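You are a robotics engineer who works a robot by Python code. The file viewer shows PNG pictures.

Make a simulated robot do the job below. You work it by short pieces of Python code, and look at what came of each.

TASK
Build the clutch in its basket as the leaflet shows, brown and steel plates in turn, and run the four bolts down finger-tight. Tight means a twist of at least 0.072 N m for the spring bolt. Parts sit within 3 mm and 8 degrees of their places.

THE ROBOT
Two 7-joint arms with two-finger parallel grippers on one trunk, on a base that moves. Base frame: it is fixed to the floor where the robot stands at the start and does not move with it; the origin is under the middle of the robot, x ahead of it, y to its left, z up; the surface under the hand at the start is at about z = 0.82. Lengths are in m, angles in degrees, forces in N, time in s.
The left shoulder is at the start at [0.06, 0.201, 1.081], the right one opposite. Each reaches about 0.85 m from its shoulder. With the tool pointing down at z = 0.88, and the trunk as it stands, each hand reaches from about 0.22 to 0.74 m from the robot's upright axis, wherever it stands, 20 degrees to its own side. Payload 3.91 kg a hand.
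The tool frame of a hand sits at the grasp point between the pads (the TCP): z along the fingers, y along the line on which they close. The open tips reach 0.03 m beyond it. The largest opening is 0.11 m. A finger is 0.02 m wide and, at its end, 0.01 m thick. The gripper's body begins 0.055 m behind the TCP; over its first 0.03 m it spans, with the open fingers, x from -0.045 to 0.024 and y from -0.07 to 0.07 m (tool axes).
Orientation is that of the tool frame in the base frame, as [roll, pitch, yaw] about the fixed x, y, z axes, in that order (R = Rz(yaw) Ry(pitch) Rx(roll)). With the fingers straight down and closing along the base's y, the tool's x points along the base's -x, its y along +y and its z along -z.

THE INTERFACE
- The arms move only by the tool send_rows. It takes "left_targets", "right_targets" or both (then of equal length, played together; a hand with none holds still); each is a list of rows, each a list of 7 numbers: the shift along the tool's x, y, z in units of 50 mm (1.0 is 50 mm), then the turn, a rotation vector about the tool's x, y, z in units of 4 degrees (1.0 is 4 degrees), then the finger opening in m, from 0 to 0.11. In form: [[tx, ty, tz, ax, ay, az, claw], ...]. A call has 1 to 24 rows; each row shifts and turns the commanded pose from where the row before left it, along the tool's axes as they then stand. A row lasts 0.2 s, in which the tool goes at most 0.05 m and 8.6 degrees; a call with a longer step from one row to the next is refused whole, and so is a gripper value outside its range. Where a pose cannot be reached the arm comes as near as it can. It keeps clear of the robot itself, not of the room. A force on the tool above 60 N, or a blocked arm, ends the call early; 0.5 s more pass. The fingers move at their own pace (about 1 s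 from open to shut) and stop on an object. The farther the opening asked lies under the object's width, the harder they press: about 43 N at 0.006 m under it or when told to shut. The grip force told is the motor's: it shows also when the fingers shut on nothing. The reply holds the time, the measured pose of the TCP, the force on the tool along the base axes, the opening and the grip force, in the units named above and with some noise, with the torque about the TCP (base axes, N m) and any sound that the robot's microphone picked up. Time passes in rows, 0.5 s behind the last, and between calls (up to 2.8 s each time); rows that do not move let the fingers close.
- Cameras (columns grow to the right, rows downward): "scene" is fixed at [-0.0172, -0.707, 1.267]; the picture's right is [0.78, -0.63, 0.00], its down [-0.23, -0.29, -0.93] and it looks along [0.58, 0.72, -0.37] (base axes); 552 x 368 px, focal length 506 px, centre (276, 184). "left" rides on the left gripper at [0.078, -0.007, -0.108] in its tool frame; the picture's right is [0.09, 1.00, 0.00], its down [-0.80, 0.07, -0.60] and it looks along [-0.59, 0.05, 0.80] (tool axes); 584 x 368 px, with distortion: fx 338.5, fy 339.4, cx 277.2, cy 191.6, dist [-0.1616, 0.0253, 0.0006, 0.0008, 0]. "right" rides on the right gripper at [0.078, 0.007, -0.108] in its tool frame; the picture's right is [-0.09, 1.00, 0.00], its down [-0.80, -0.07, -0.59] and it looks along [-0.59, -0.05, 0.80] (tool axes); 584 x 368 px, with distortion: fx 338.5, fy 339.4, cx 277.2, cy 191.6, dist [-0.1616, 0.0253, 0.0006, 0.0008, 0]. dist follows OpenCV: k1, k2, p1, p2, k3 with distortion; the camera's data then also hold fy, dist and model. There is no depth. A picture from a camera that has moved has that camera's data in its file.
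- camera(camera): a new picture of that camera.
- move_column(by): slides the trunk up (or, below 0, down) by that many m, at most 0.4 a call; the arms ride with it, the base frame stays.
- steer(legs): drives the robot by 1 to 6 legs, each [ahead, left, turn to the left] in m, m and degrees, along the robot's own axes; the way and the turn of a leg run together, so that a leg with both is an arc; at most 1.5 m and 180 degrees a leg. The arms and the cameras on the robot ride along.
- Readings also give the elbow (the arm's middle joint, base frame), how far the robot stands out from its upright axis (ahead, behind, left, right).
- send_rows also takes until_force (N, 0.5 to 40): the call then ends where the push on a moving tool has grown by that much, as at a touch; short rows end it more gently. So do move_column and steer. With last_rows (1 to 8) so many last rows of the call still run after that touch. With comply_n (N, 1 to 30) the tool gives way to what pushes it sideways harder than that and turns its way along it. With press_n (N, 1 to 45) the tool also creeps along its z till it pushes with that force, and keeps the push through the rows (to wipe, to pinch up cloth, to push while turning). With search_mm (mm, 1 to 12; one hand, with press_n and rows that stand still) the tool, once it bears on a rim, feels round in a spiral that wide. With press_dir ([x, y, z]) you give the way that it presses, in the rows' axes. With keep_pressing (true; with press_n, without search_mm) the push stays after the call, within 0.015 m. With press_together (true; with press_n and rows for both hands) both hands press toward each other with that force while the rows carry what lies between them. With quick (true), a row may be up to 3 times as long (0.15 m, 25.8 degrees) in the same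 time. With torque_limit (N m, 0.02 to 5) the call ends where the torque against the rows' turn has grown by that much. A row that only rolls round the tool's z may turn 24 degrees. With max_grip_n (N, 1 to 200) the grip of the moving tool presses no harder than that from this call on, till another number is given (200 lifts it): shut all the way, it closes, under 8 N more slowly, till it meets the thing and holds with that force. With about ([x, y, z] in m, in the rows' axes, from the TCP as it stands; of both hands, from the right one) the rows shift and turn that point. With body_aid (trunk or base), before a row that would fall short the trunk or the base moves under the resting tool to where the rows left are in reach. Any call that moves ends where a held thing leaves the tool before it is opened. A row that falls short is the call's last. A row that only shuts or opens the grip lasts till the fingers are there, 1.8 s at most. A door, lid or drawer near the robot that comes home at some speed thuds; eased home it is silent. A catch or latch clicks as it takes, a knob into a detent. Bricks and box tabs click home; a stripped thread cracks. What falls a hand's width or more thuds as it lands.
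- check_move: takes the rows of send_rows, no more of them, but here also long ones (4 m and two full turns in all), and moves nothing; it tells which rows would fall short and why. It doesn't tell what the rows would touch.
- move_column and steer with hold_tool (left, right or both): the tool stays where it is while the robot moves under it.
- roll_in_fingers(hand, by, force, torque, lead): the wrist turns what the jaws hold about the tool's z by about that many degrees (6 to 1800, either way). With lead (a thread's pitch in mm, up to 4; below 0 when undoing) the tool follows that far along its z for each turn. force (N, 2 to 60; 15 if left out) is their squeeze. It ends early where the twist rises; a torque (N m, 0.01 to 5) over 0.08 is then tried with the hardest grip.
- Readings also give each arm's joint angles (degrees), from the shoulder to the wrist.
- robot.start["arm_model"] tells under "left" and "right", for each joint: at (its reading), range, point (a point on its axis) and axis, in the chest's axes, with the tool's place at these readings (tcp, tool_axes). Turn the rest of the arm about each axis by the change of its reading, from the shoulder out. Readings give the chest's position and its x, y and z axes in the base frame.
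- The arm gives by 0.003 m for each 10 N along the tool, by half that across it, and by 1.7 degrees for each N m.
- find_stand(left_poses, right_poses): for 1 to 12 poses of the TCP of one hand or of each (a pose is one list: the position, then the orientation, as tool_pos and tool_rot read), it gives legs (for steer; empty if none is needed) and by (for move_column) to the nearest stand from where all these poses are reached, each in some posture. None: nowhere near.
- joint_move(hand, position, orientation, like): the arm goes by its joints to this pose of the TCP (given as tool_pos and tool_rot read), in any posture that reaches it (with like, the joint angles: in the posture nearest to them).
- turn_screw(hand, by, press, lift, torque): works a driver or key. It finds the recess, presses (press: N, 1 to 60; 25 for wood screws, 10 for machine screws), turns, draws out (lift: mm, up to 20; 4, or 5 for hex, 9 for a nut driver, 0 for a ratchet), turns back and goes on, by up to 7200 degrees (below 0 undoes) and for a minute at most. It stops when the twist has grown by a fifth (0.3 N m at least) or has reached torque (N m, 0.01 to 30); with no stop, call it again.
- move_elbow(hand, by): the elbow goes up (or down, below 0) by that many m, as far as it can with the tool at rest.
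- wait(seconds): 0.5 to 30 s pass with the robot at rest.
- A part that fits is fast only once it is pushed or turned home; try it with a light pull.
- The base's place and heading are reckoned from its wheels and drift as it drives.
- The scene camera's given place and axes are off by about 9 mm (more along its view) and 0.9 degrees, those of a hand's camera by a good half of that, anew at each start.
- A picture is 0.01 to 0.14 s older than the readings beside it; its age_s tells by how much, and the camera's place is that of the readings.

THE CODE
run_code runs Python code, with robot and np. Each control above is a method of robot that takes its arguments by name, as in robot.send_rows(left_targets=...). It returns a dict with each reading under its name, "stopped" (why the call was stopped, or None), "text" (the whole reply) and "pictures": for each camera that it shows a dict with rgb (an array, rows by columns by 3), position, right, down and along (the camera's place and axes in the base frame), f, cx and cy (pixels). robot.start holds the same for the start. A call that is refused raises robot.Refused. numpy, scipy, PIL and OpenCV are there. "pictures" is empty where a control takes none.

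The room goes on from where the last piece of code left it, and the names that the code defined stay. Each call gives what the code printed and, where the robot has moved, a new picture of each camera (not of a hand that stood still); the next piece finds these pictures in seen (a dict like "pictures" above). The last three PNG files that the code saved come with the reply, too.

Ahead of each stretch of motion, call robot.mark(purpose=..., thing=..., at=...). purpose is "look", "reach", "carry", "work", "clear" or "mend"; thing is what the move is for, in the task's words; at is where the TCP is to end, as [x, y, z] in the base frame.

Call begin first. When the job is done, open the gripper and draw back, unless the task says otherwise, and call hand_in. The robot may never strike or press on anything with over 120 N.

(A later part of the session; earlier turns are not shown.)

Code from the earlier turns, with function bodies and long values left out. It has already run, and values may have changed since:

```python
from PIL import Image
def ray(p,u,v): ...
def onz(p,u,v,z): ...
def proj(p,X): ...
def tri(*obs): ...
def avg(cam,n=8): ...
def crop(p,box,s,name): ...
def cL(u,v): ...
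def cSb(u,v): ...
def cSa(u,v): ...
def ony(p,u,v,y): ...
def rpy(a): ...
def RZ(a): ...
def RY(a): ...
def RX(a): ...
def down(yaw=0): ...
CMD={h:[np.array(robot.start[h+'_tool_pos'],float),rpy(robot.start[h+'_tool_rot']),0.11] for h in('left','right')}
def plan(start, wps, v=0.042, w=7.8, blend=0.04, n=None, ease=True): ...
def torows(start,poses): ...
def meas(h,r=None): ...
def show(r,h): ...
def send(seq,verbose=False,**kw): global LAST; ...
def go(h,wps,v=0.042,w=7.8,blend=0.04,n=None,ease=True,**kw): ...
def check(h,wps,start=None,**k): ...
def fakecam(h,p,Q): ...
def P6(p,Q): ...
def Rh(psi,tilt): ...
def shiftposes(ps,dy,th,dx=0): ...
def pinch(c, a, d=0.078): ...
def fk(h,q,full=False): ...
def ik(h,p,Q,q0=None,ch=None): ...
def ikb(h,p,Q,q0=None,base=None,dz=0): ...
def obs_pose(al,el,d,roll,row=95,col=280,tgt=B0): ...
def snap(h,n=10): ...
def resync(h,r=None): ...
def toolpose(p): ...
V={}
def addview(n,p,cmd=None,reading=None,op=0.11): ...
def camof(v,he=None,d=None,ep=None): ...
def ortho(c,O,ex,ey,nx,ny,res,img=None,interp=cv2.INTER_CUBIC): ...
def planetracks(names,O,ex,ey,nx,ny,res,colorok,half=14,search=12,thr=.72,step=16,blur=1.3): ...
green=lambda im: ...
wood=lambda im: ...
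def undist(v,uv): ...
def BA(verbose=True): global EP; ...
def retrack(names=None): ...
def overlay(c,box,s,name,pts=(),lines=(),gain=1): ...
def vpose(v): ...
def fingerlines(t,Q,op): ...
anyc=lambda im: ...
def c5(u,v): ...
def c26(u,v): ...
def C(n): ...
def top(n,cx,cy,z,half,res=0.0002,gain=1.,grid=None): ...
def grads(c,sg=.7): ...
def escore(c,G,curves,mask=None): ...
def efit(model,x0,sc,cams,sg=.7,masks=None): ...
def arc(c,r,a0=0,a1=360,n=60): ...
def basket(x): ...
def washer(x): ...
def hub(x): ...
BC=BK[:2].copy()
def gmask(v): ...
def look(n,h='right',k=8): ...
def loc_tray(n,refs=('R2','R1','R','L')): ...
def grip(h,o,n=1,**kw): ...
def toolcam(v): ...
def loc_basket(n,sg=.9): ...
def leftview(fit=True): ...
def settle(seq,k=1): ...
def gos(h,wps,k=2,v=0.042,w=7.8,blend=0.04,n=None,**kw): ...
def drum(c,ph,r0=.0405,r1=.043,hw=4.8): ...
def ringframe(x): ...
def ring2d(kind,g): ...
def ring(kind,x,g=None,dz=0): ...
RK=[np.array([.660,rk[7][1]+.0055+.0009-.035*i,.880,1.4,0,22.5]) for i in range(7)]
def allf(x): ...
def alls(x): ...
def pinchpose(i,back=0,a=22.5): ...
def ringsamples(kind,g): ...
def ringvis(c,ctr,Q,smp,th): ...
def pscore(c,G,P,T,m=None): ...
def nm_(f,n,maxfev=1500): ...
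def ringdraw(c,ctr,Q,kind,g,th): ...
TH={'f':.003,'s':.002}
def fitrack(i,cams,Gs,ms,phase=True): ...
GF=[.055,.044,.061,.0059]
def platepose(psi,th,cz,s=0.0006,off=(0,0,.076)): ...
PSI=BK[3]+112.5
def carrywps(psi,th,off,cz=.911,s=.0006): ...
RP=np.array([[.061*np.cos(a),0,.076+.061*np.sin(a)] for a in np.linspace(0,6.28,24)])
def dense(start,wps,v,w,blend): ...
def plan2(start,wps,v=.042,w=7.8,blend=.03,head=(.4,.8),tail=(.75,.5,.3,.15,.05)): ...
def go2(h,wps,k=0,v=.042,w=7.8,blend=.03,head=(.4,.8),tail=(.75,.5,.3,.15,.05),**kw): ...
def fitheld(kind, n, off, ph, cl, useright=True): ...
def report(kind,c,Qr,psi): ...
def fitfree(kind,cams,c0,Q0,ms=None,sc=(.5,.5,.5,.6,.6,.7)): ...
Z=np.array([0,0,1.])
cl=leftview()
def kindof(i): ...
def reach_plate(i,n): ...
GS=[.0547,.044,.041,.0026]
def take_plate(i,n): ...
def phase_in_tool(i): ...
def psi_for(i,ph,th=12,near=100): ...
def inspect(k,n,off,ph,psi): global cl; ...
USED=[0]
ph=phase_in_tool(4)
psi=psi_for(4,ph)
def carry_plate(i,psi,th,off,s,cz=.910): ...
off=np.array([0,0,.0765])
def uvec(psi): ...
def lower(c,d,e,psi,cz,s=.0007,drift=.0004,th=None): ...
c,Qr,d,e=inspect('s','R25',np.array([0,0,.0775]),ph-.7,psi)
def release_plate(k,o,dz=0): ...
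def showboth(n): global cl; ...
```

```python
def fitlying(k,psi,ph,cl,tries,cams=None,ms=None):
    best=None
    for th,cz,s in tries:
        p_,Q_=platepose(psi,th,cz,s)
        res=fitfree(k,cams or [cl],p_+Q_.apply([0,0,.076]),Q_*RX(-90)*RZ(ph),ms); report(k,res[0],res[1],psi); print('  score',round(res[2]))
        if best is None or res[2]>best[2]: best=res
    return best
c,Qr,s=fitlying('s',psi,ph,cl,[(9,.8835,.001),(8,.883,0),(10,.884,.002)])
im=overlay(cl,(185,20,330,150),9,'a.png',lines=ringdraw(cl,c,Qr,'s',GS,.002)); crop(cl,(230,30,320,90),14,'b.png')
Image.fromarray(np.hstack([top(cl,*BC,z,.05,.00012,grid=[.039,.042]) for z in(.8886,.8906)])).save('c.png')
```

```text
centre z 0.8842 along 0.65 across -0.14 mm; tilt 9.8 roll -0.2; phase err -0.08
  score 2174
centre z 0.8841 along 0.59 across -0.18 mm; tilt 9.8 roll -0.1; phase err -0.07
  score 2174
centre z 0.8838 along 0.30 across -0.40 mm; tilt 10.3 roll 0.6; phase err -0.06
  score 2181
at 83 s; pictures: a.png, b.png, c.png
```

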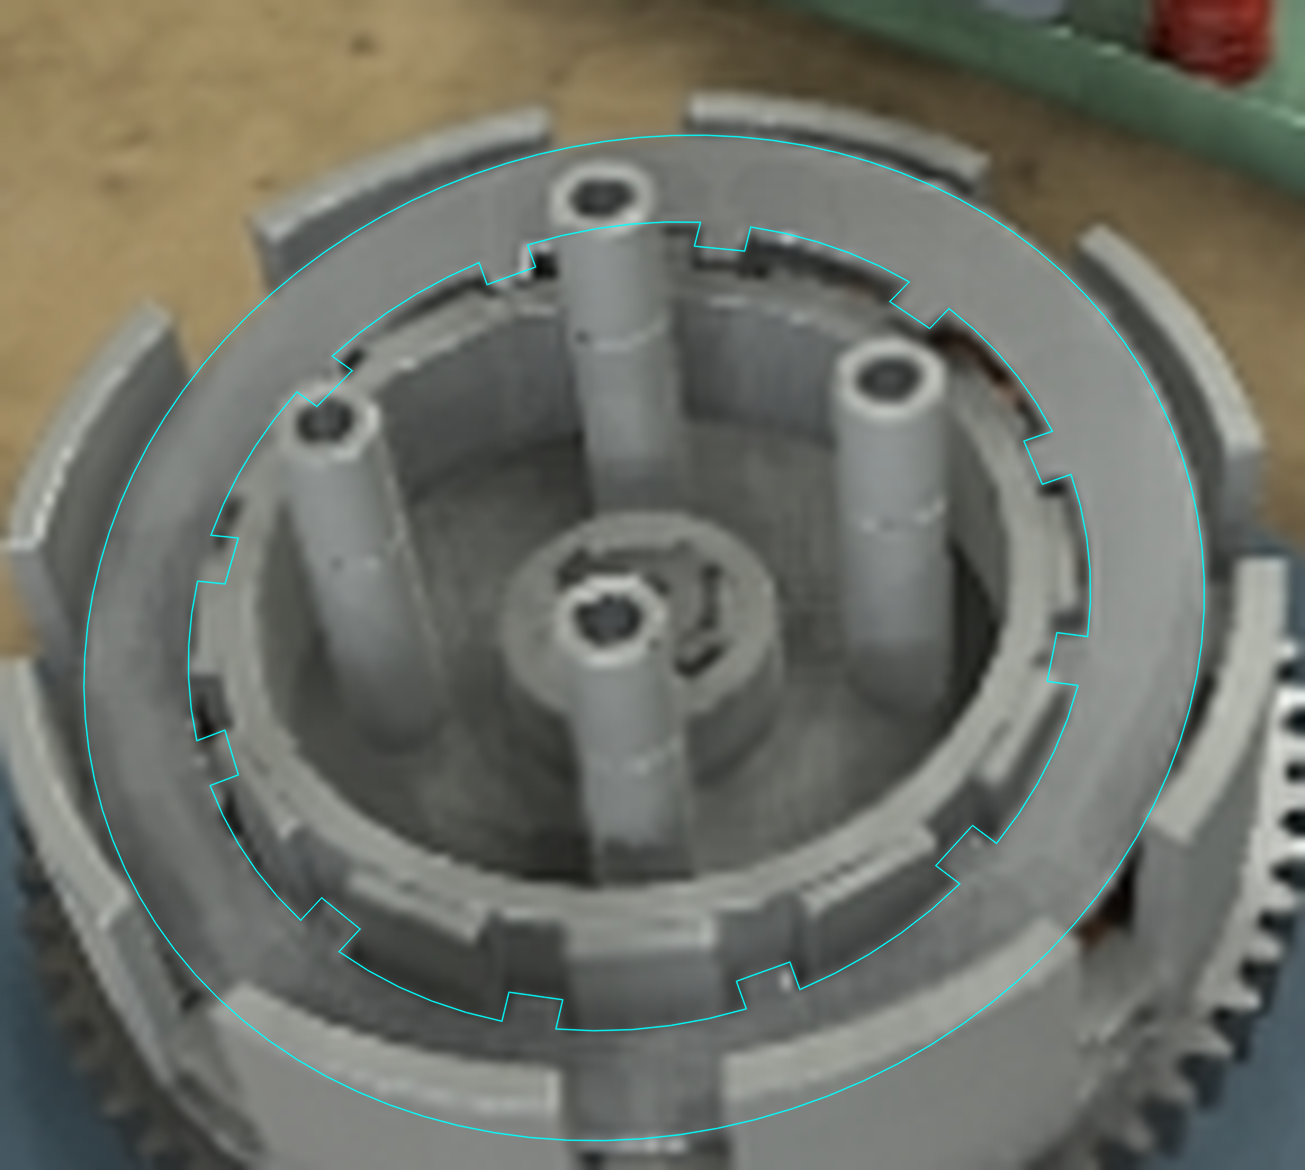

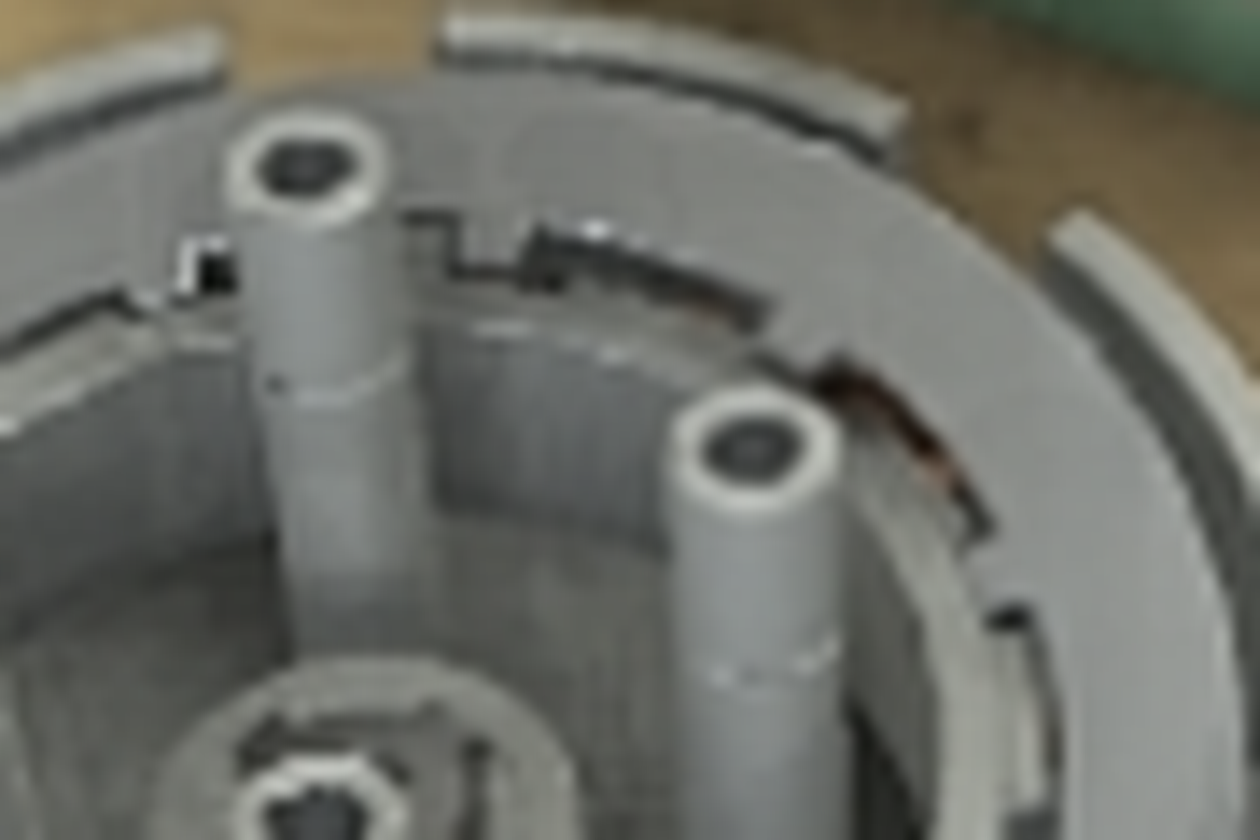

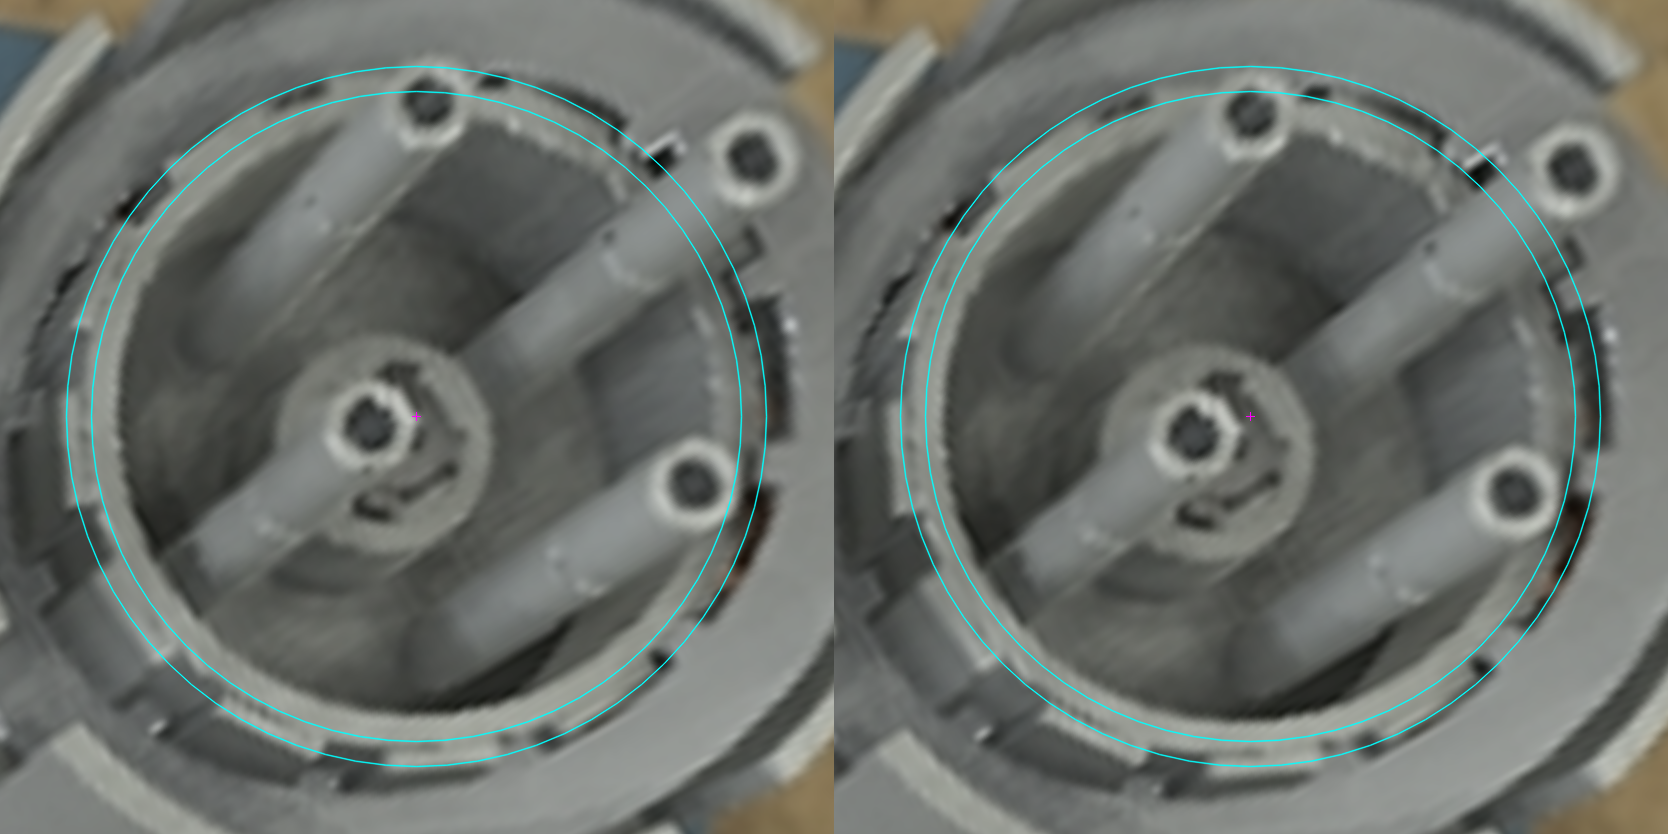

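```python
def tippose(psi,th,al,z,o):
    Q=Rh(psi,th); u,_=uvec(psi); return np.r_[BC,z]+u*al-Q.apply([0,-(o/2+.01),.03]),Q,o
def stroke(psi,ztop,thing,o=.0055,th=22,back=.005,dn=.003):
    robot.mark(purpose='mend',thing=thing,at=list(tippose(psi,th,-.0445-back,ztop-dn,o)[0]))
    go('right',[tippose(psi,th-3,-.064,ztop+.010,o),tippose(psi,th,-.0445,ztop+.005,o)],v=.012,w=4,blend=.008)
    return go('right',[tippose(psi,th,-.0445,ztop+.002,o),tippose(psi,th,-.0445-back,ztop-dn,o)],v=.0025,blend=0,ease=False,until_force=4)
r=stroke(psi,.893,'steel plate'); showboth('R27')
```

```text
right t 84.2 pos [0.5172 0.2215 0.9223] err mm [-0.7  4.5  1.2] rot err [ 0.1 -0.1  0.2] F [-1.0, -0.2, 0.6] T [0.02, 0.0, -0.02] open 0.0053 grip 0.0 q [6.5, 52.1, -4.3, 97.6, 84.3, 49.7, -60.2] stopped None
["right joints allow a turn about the tool's z of: [230.0, -110.0]"]
right t 85.7 pos [0.5183 0.212  0.9147] err mm [-0.2 -0.1  1.6] rot err [ 0.3 -0.2 -0. ] F [-0.5, -0.8, -0.5] T [-0.03, 0.03, 0.02] open 0.0053 grip 0.1 q [7.6, 52.8, -4.3, 97.7, 84.3, 50.2, -61.6] stopped None
["right joints allow a turn about the tool's z of: [230.0, -110.0]"]
at 86 s; pictures: scene, right, a.png, b.png
```

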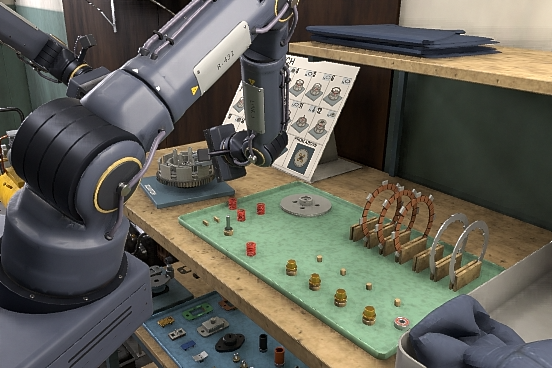

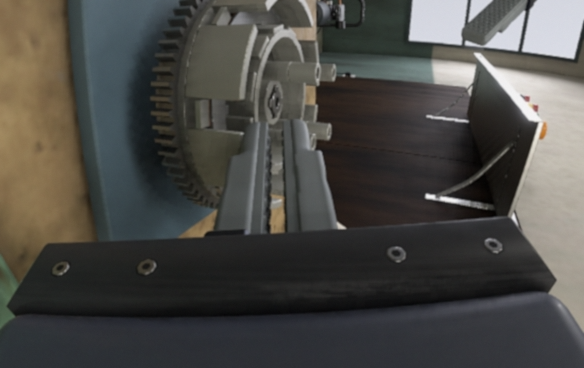

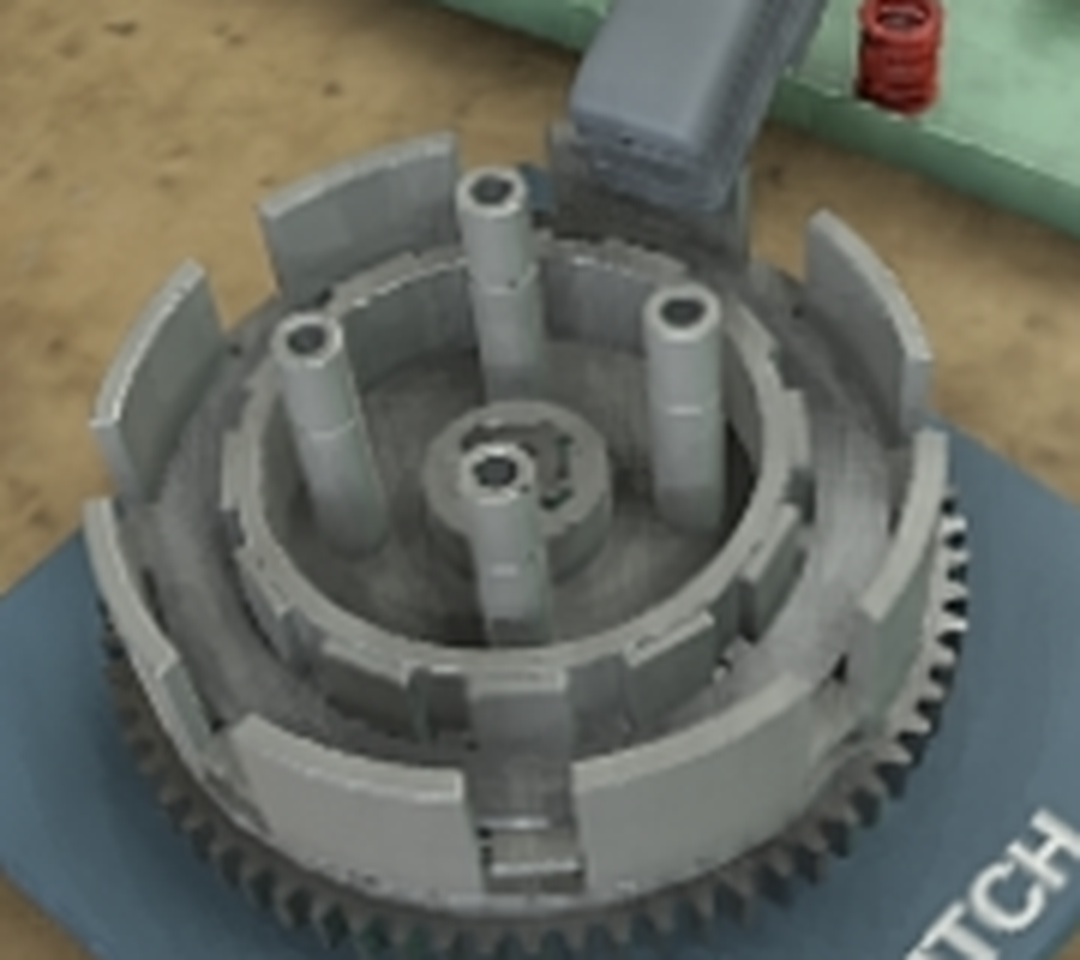

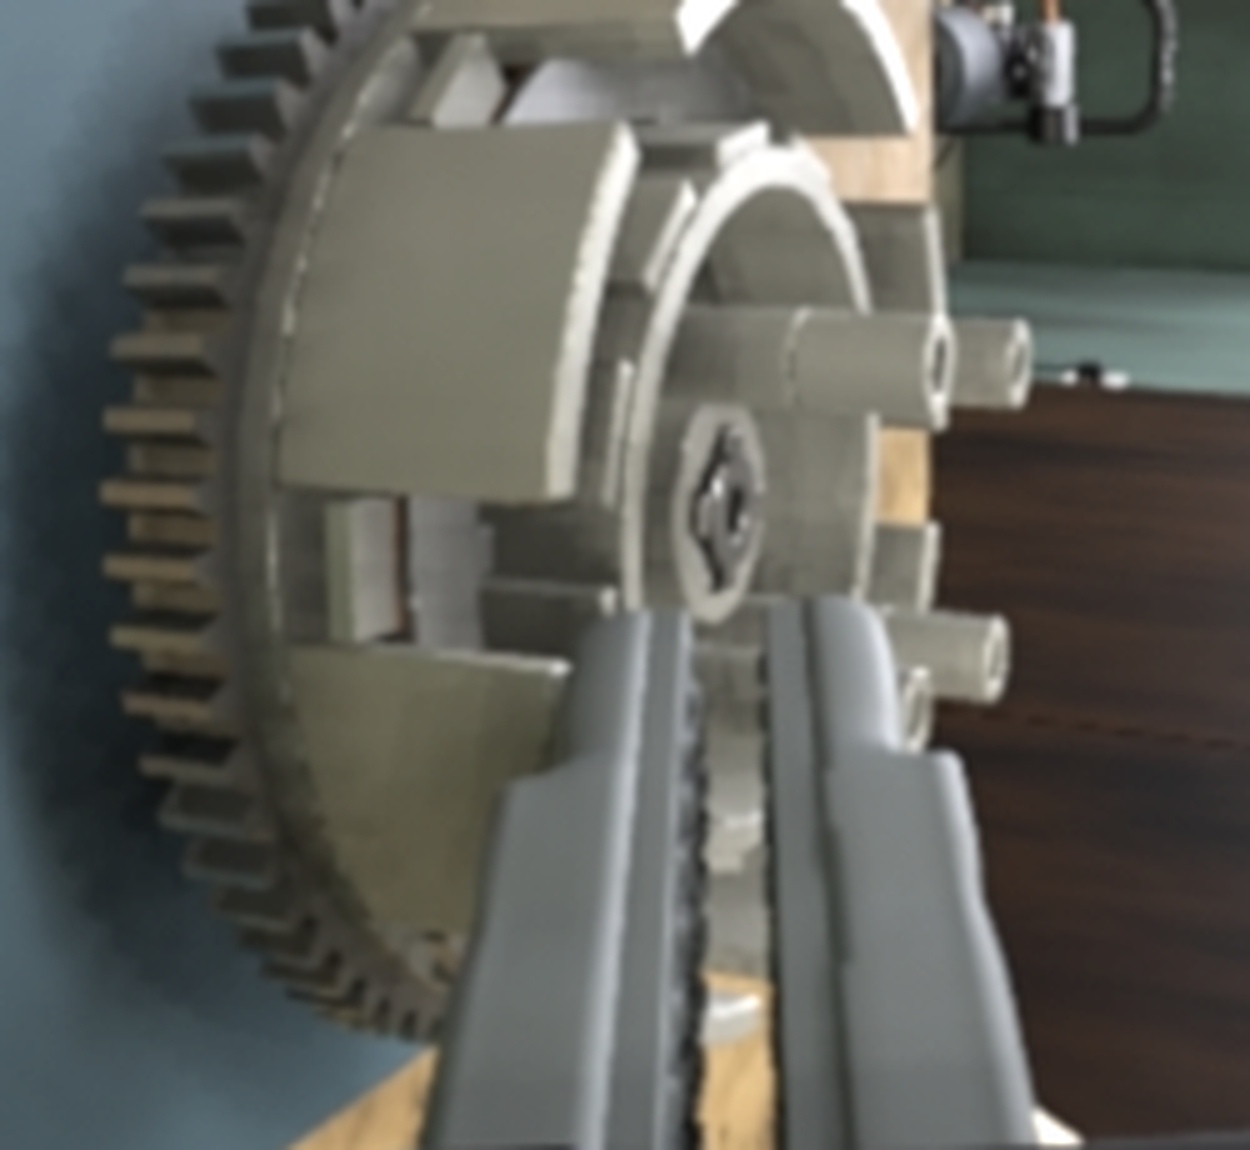

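```python
def refit_rack(i,n,extra=('R15','R22')):
    nm=[n]+list(extra); cams=[C(x) for x in nm]+[C('S')]; Gs=[grads(c,.8) for c in cams]; ms=[gmask(V[x]) for x in nm]+[None]
    old=RK[i].copy(); fitrack(i,cams,Gs,ms,phase=i>3); t,Q=vpose(V[n]); print('in tool',Q.inv().apply(RK[i][:3]-t))
    c=cams[0]; k=kindof(i); overlay(c,(170,0,390,230),4,'a.png',lines=ringdraw(c,*ringframe(RK[i]),k,GF if k=='f' else GS,TH[k]),gain=1.4)
for i in(1,2,3): RK[i][5]=0
reach_plate(1,'R28'); refit_rack(1,'R28')
```

```text
clearance to racks 0.034 rows 16
right t 89.4 pos [ 0.6287 -0.1641  0.9685] err mm [-1.7  0.9  0.6] rot err [ 0.4 -0.1  0.2] F [0.0, 0.4, 1.5] T [-0.01, 0.0, 0.0] open 0.0181 grip 0.2 q [-10.1, 27.2, -50.9, 103.2, 16.5, 24.9, -18.7] stopped None
["right joints allow a turn about the tool's z of: [230.0, -200.0]"]
R28 85 res 0.35 pose [ 0.6303 -0.1642  0.9676] -cmd mm [-0.   0.8 -0.2] rot-cmd [ 0.3  -0.15  0.18]
1 [ 0.6644 -0.1647  0.8844  1.6046 -0.2416  0.    ]
in tool [ 0.0006 -0.0018  0.0899]
at 89 s; pictures: scene, right, a.png
```

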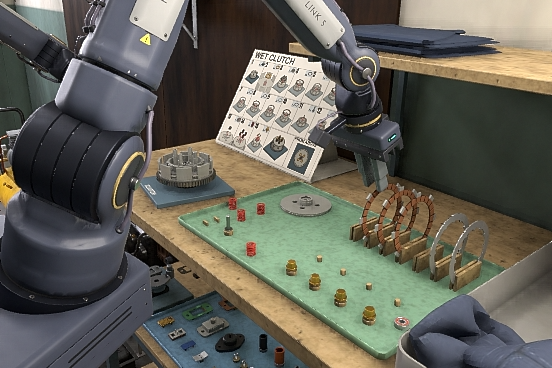

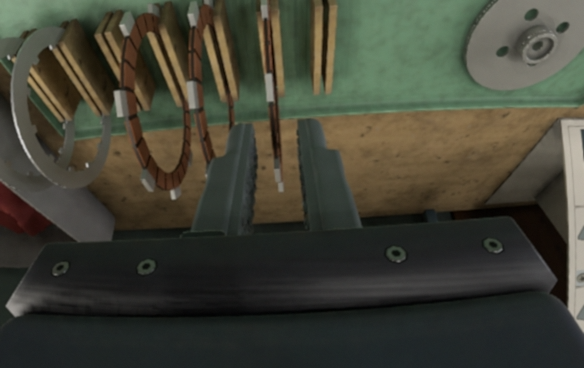

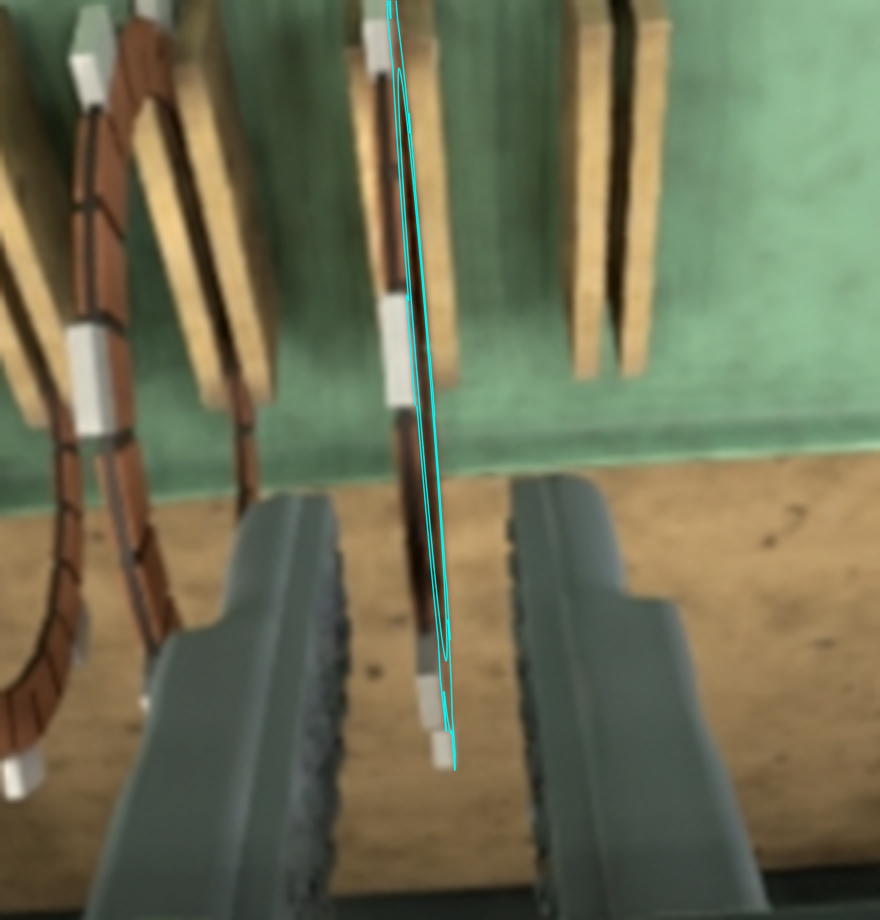

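```python
take_plate(1,'R29'); ph=22.5; psi=PSI; off=np.array([0,0,.076])
carry_plate(1,psi,12,off,-.0003)
c,Qr,d,e=inspect('f','R30',off,ph,psi)
```

```text
right t 90.5 pos [ 0.6357 -0.1635  0.9552] err mm [0.3 1.7 0.6] rot err [0.3 0.  0.2] F [0.0, -0.3, 0.3] T [0.02, 0.04, 0.03] open 0.0137 grip 0.1 q [-6.8, 29.1, -48.1, 102.3, 18.1, 23.6, -20.1] stopped None
["right joints allow a turn about the tool's z of: [230.0, -210.0]"]
right t 91.1 pos [ 0.6354 -0.1637  0.9556] err mm [0.  1.5 1. ] rot err [ 0.1 -0.2  0.2] F [0.5, -0.1, 0.8] T [-0.01, -0.03, 0.0] open 0.0022 grip 43.0 q [-7.3, 29.1, -48.4, 102.6, 17.9, 23.2, -19.9] stopped None
["right joints allow a turn about the tool's z of: [230.0, -210.0]"]
clearance 0.034 19
right t 95.2 pos [0.5271 0.213  0.9262] err mm [0.5 1.7 0.4] rot err [-0.1 -0.2  0.3] F [0.0, -1.2, 0.4] T [-0.01, -0.02, 0.0] open 0.0019 grip 42.9 q [8.8, 57.2, -6.9, 90.6, 81.5, 65.2, -60.4] stopped None
["right joints allow a turn about the tool's z of: [230.0, -110.0]"]
R30 pose [0.5259 0.211  0.926 ] -cmd mm [-0.7 -0.3  0.1] rot-cmd [ 0.04 -0.18  0.48]
centre z 0.9096 along 0.44 across 1.45 mm; tilt 12.4 roll 0.0; phase err 0.58
in tool [ 0.0001 -0.0003  0.077 ]
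at 95 s; pictures: scene, right, a.png, b.png
```

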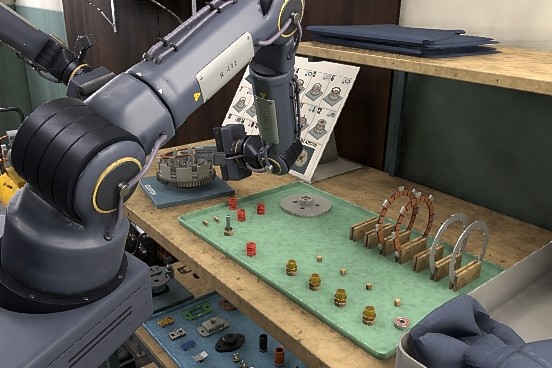

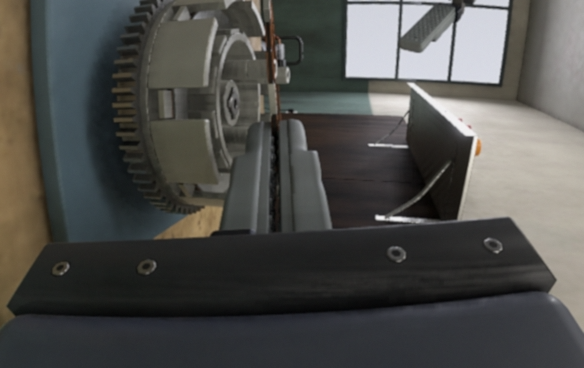

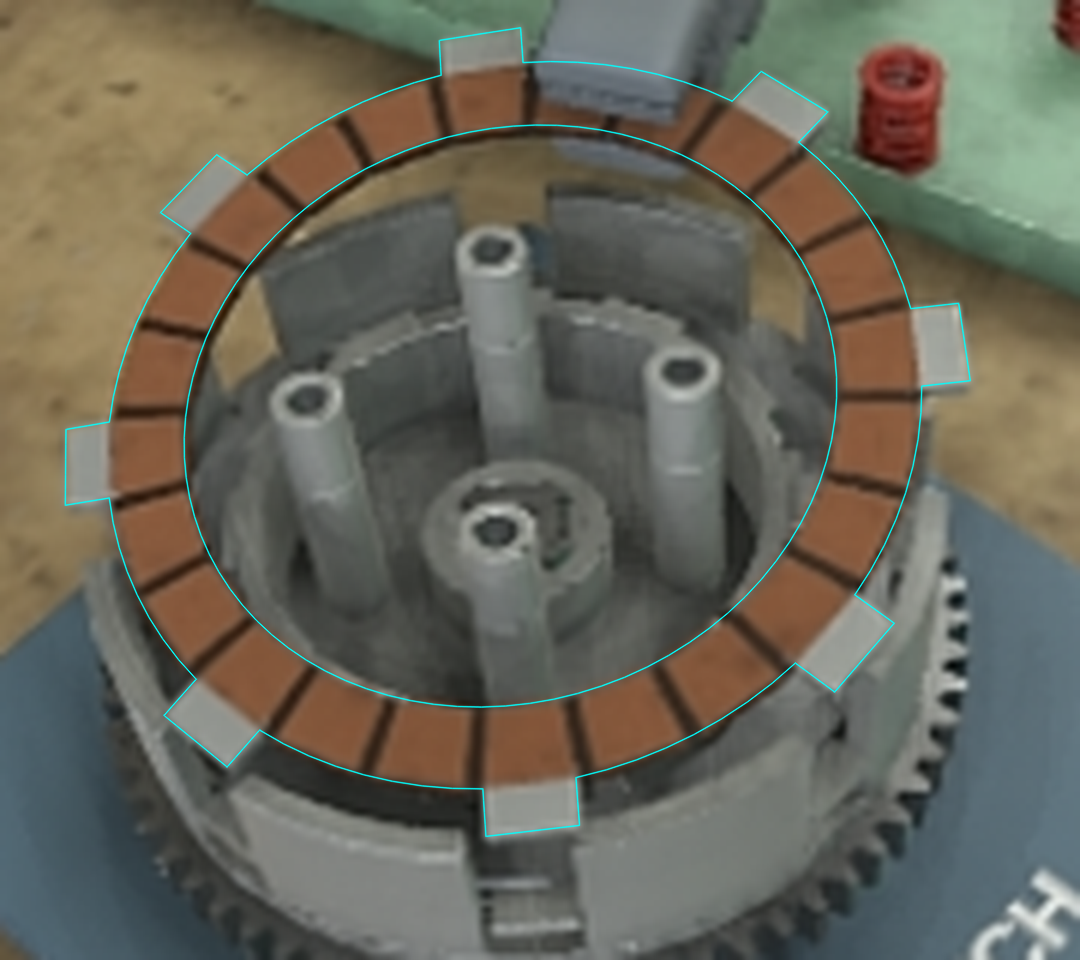

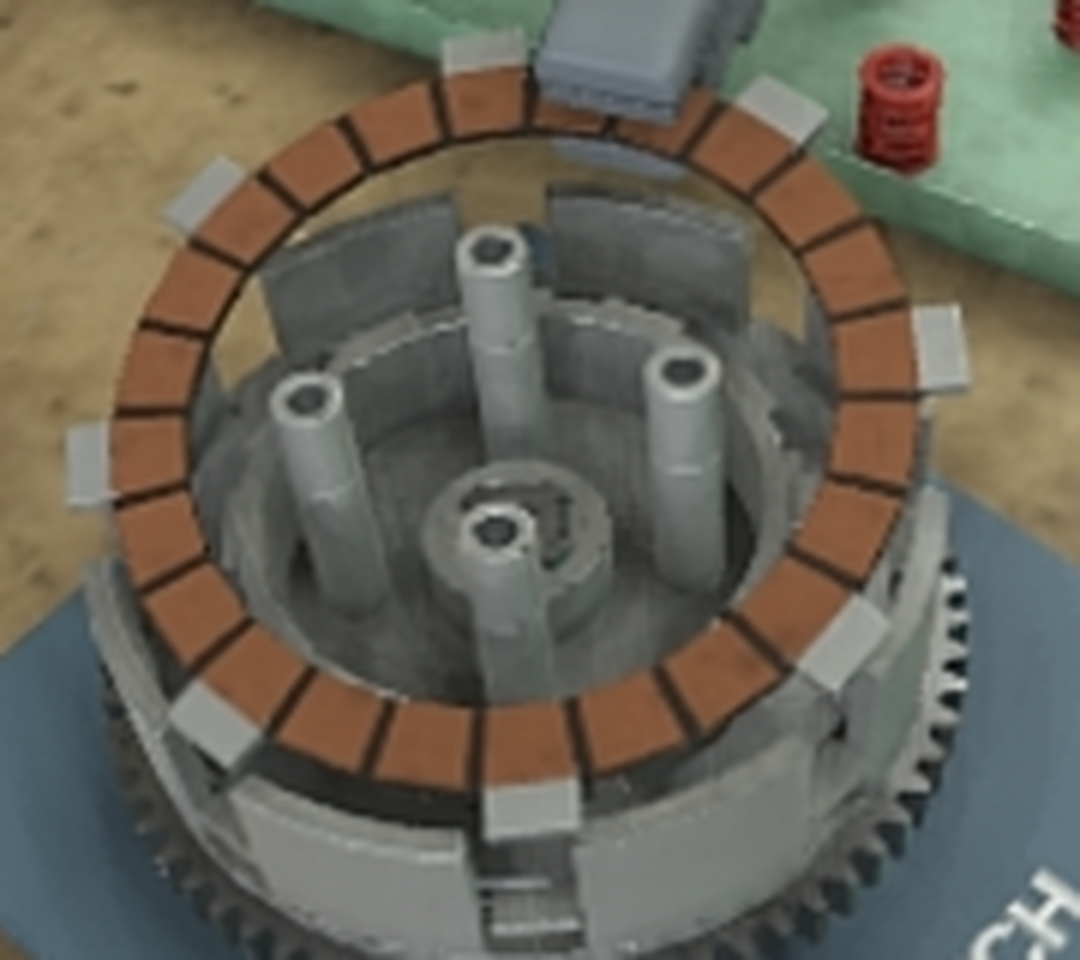

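```python
r=lower(c,d,e,psi,.8943,s=.0002,drift=.0003)
c,Qr,d,e=inspect('f','R31',np.array([0,0,.0768]),ph,psi)
```

```text
right t 96.3 pos [0.5259 0.213  0.9124] err mm [-1.1  1.5  1.9] rot err [ 0.  -0.1  0.3] F [0.3, -0.8, 0.1] T [0.02, 0.02, -0.07] open 0.0019 grip 43.1 q [9.6, 59.1, -6.6, 90.0, 82.2, 64.8, -62.0] stopped None
["right joints allow a turn about the tool's z of: [230.0, -110.0]"]
R31 pose [0.526  0.2129 0.9107] -cmd mm [-0.9  1.4  0.2] rot-cmd [-0.02 -0.12  0.21]
centre z 0.8950 along 0.85 across 0.34 mm; tilt 12.3 roll 0.1; phase err 0.17
in tool [0.0006 0.0001 0.0755]
at 96 s; pictures: scene, right, a.png, b.png
```

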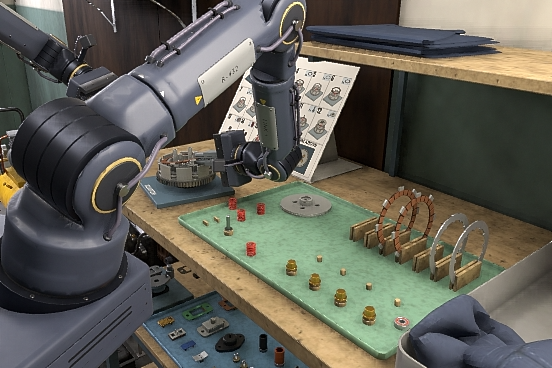

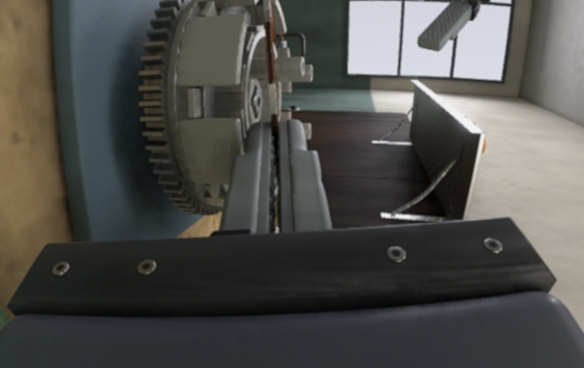

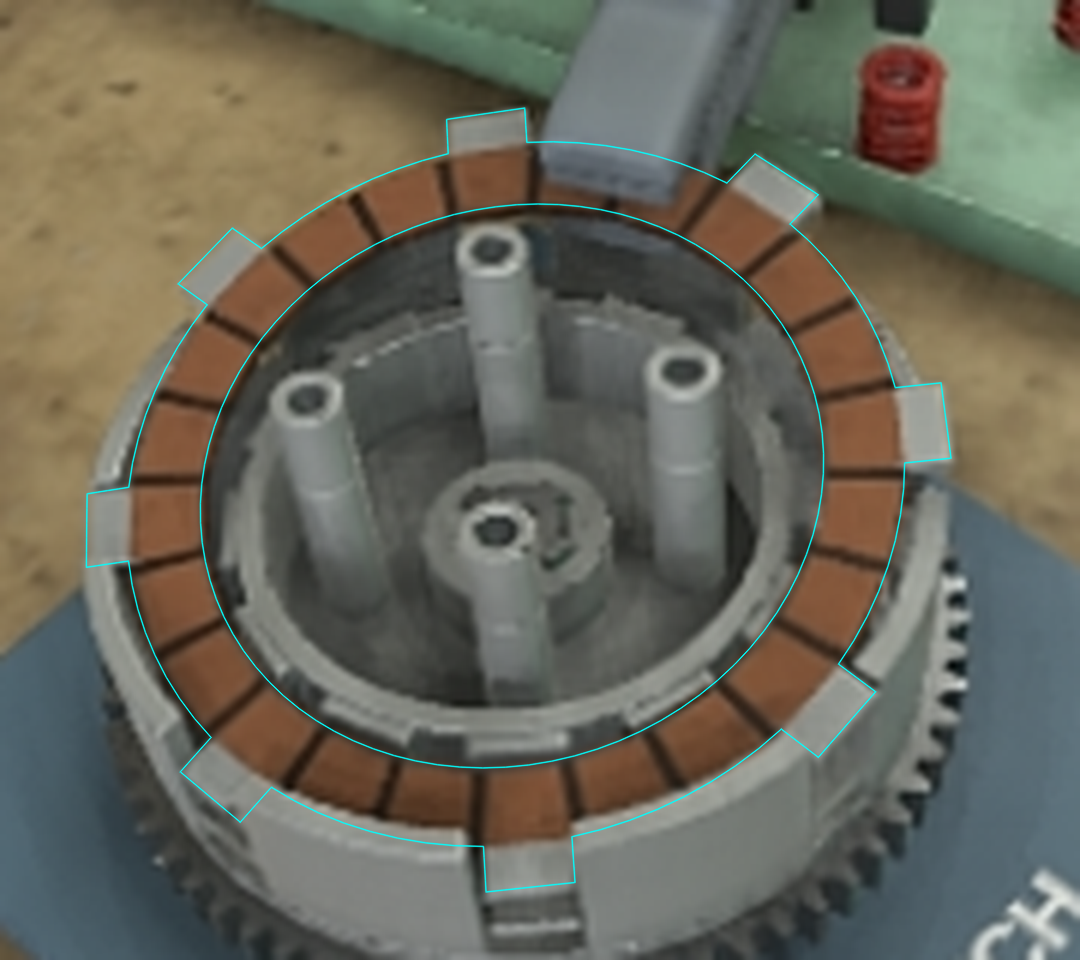

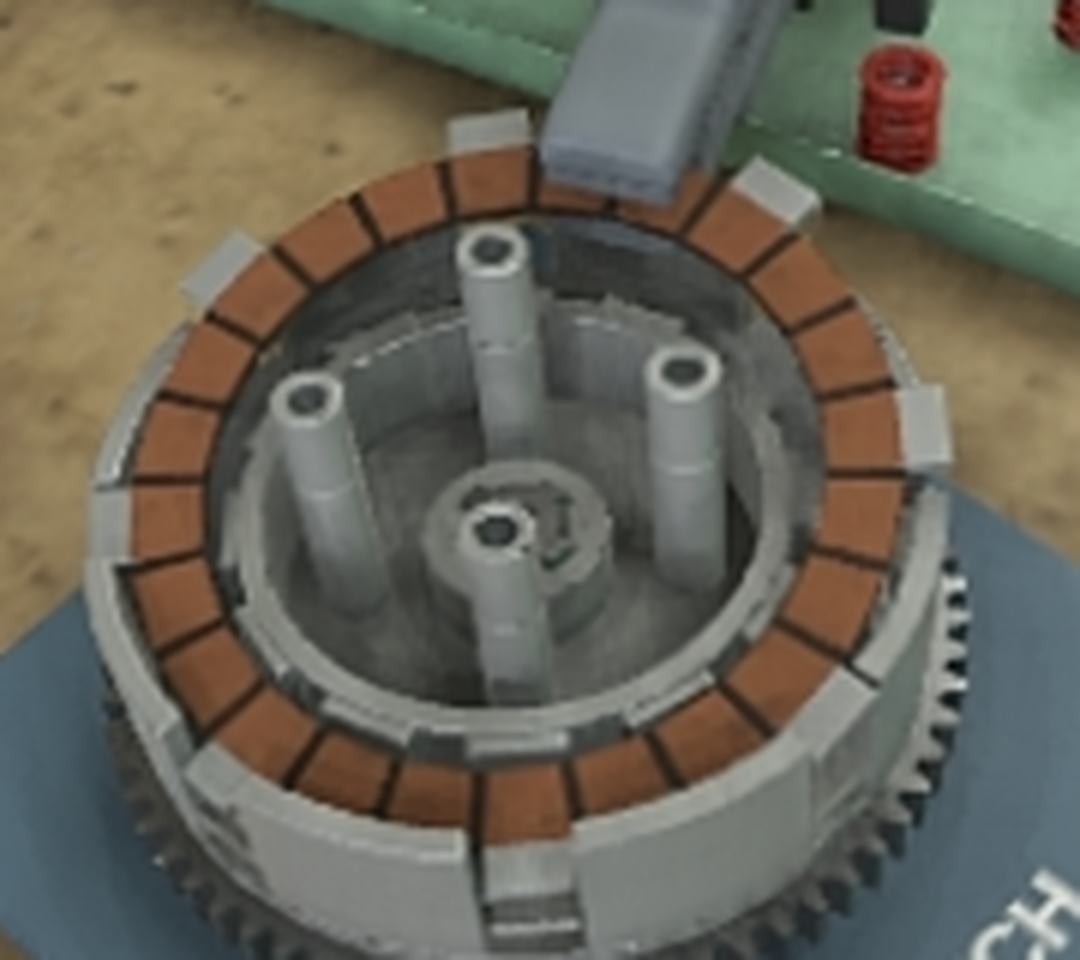

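```python
def release_plate(k,o,psi,dz=0,da=0):
    p,Q=CMD['right'][:2]; p=p+Z*dz+uvec(psi)[0]*da
    robot.mark(purpose='clear',thing='brown plate' if k=='f' else 'steel plate',at=list(p-Q.apply([0,0,.028])))
    return send({'right':[(p,Q,o)]*2+[(p-Q.apply([0,0,d]),Q,o) for d in(.003,.007,.012,.019,.028)]})
r=release_plate('f',.006,psi,-.0005,-.0006); showboth('R32')
```

```text
right t 98.3 pos [0.5329 0.1863 0.9167] err mm [0.1 2.2 0.9] rot err [-0.2 -0.   0.1] F [-0.7, 0.0, -0.1] T [-0.03, -0.02, 0.01] open 0.006 grip 0.0 q [11.1, 57.3, -8.8, 91.2, 80.7, 67.7, -62.0] stopped None
["right joints allow a turn about the tool's z of: [230.0, -110.0]"]
at 98 s; pictures: scene, right, a.png, b.png
```

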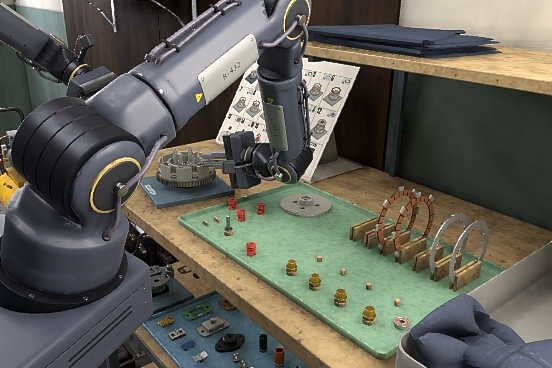

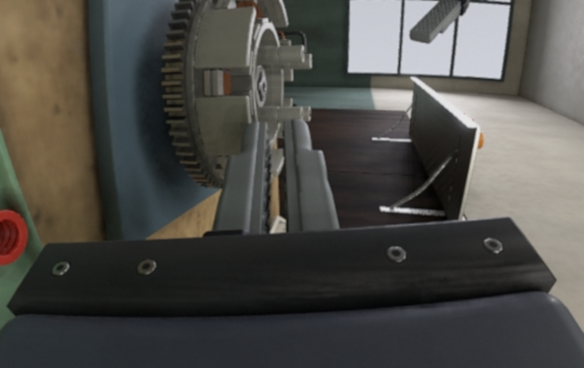

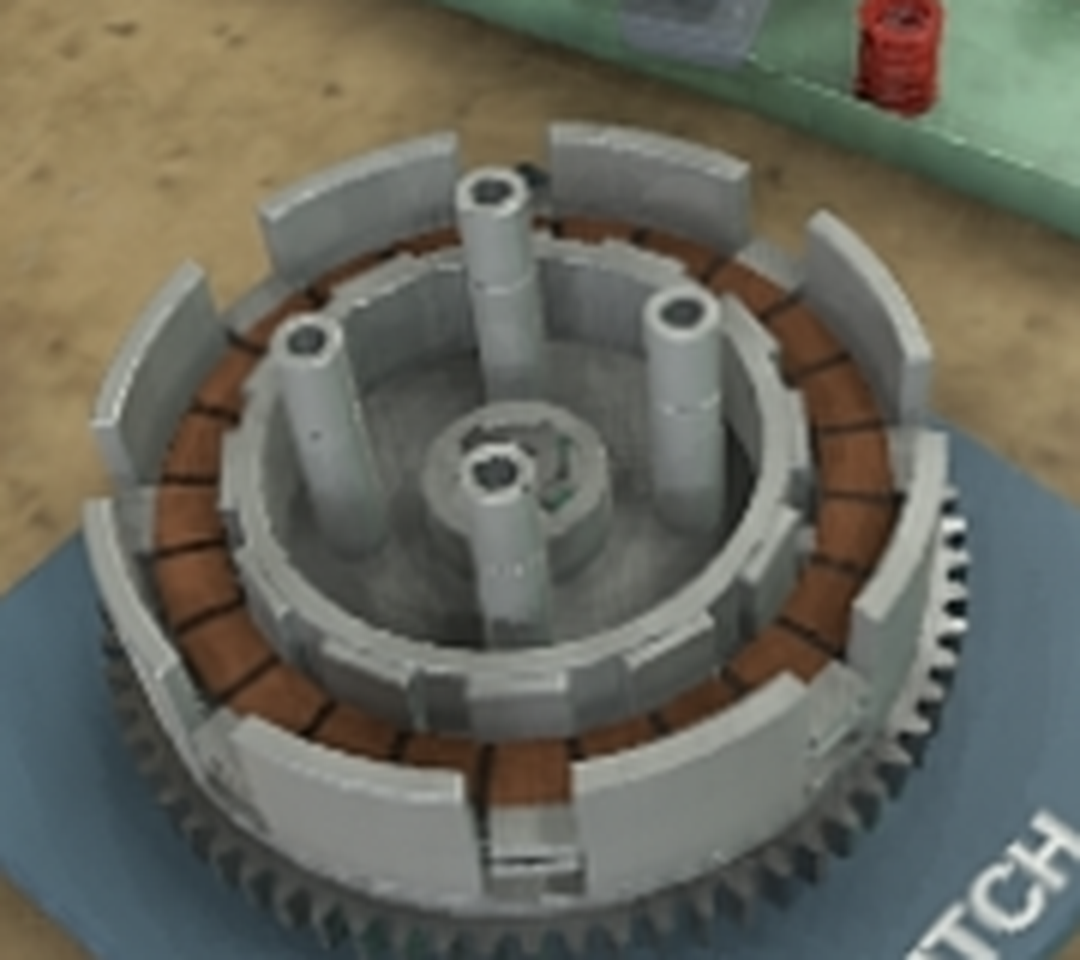

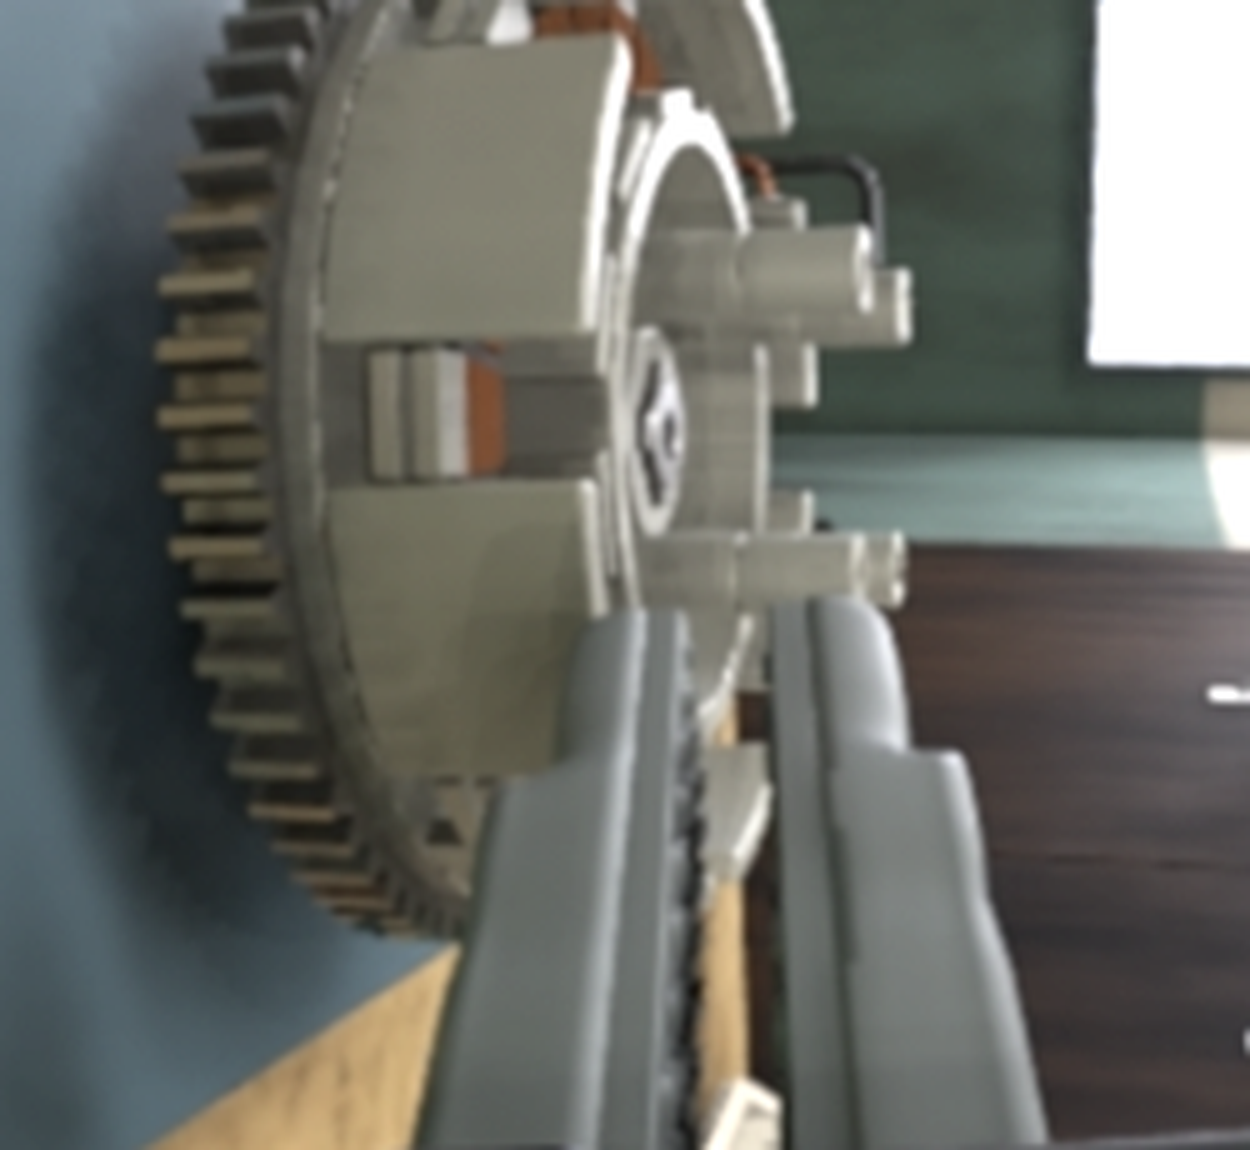

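```python
CMD['right'][0]=CMD['right'][0]+[0,.0005,0]
RK[5][5]=1.5
reach_plate(5,'R33'); refit_rack(5,'R33',('R22','R23'))
```

```text
clearance to racks 0.022 rows 17
right t 102.1 pos [ 0.6466 -0.3055  0.9644] err mm [ 1.2 -0.5 -0.2] rot err [0.2 0.2 0.2] F [0.0, 0.0, -0.6] T [0.01, -0.03, -0.01] open 0.0182 grip 0.1 q [12.4, 31.5, -50.8, 86.3, 27.2, 44.1, -40.8] stopped None
["right joints allow a turn about the tool's z of: [230.0, -180.0]"]
few tracks 0
5 [ 0.6687 -0.3044  0.8774  1.3791 -0.06   -0.6403]
in tool [-0.0002 -0.0002  0.0901]
at 102 s; pictures: scene, right, a.png
```

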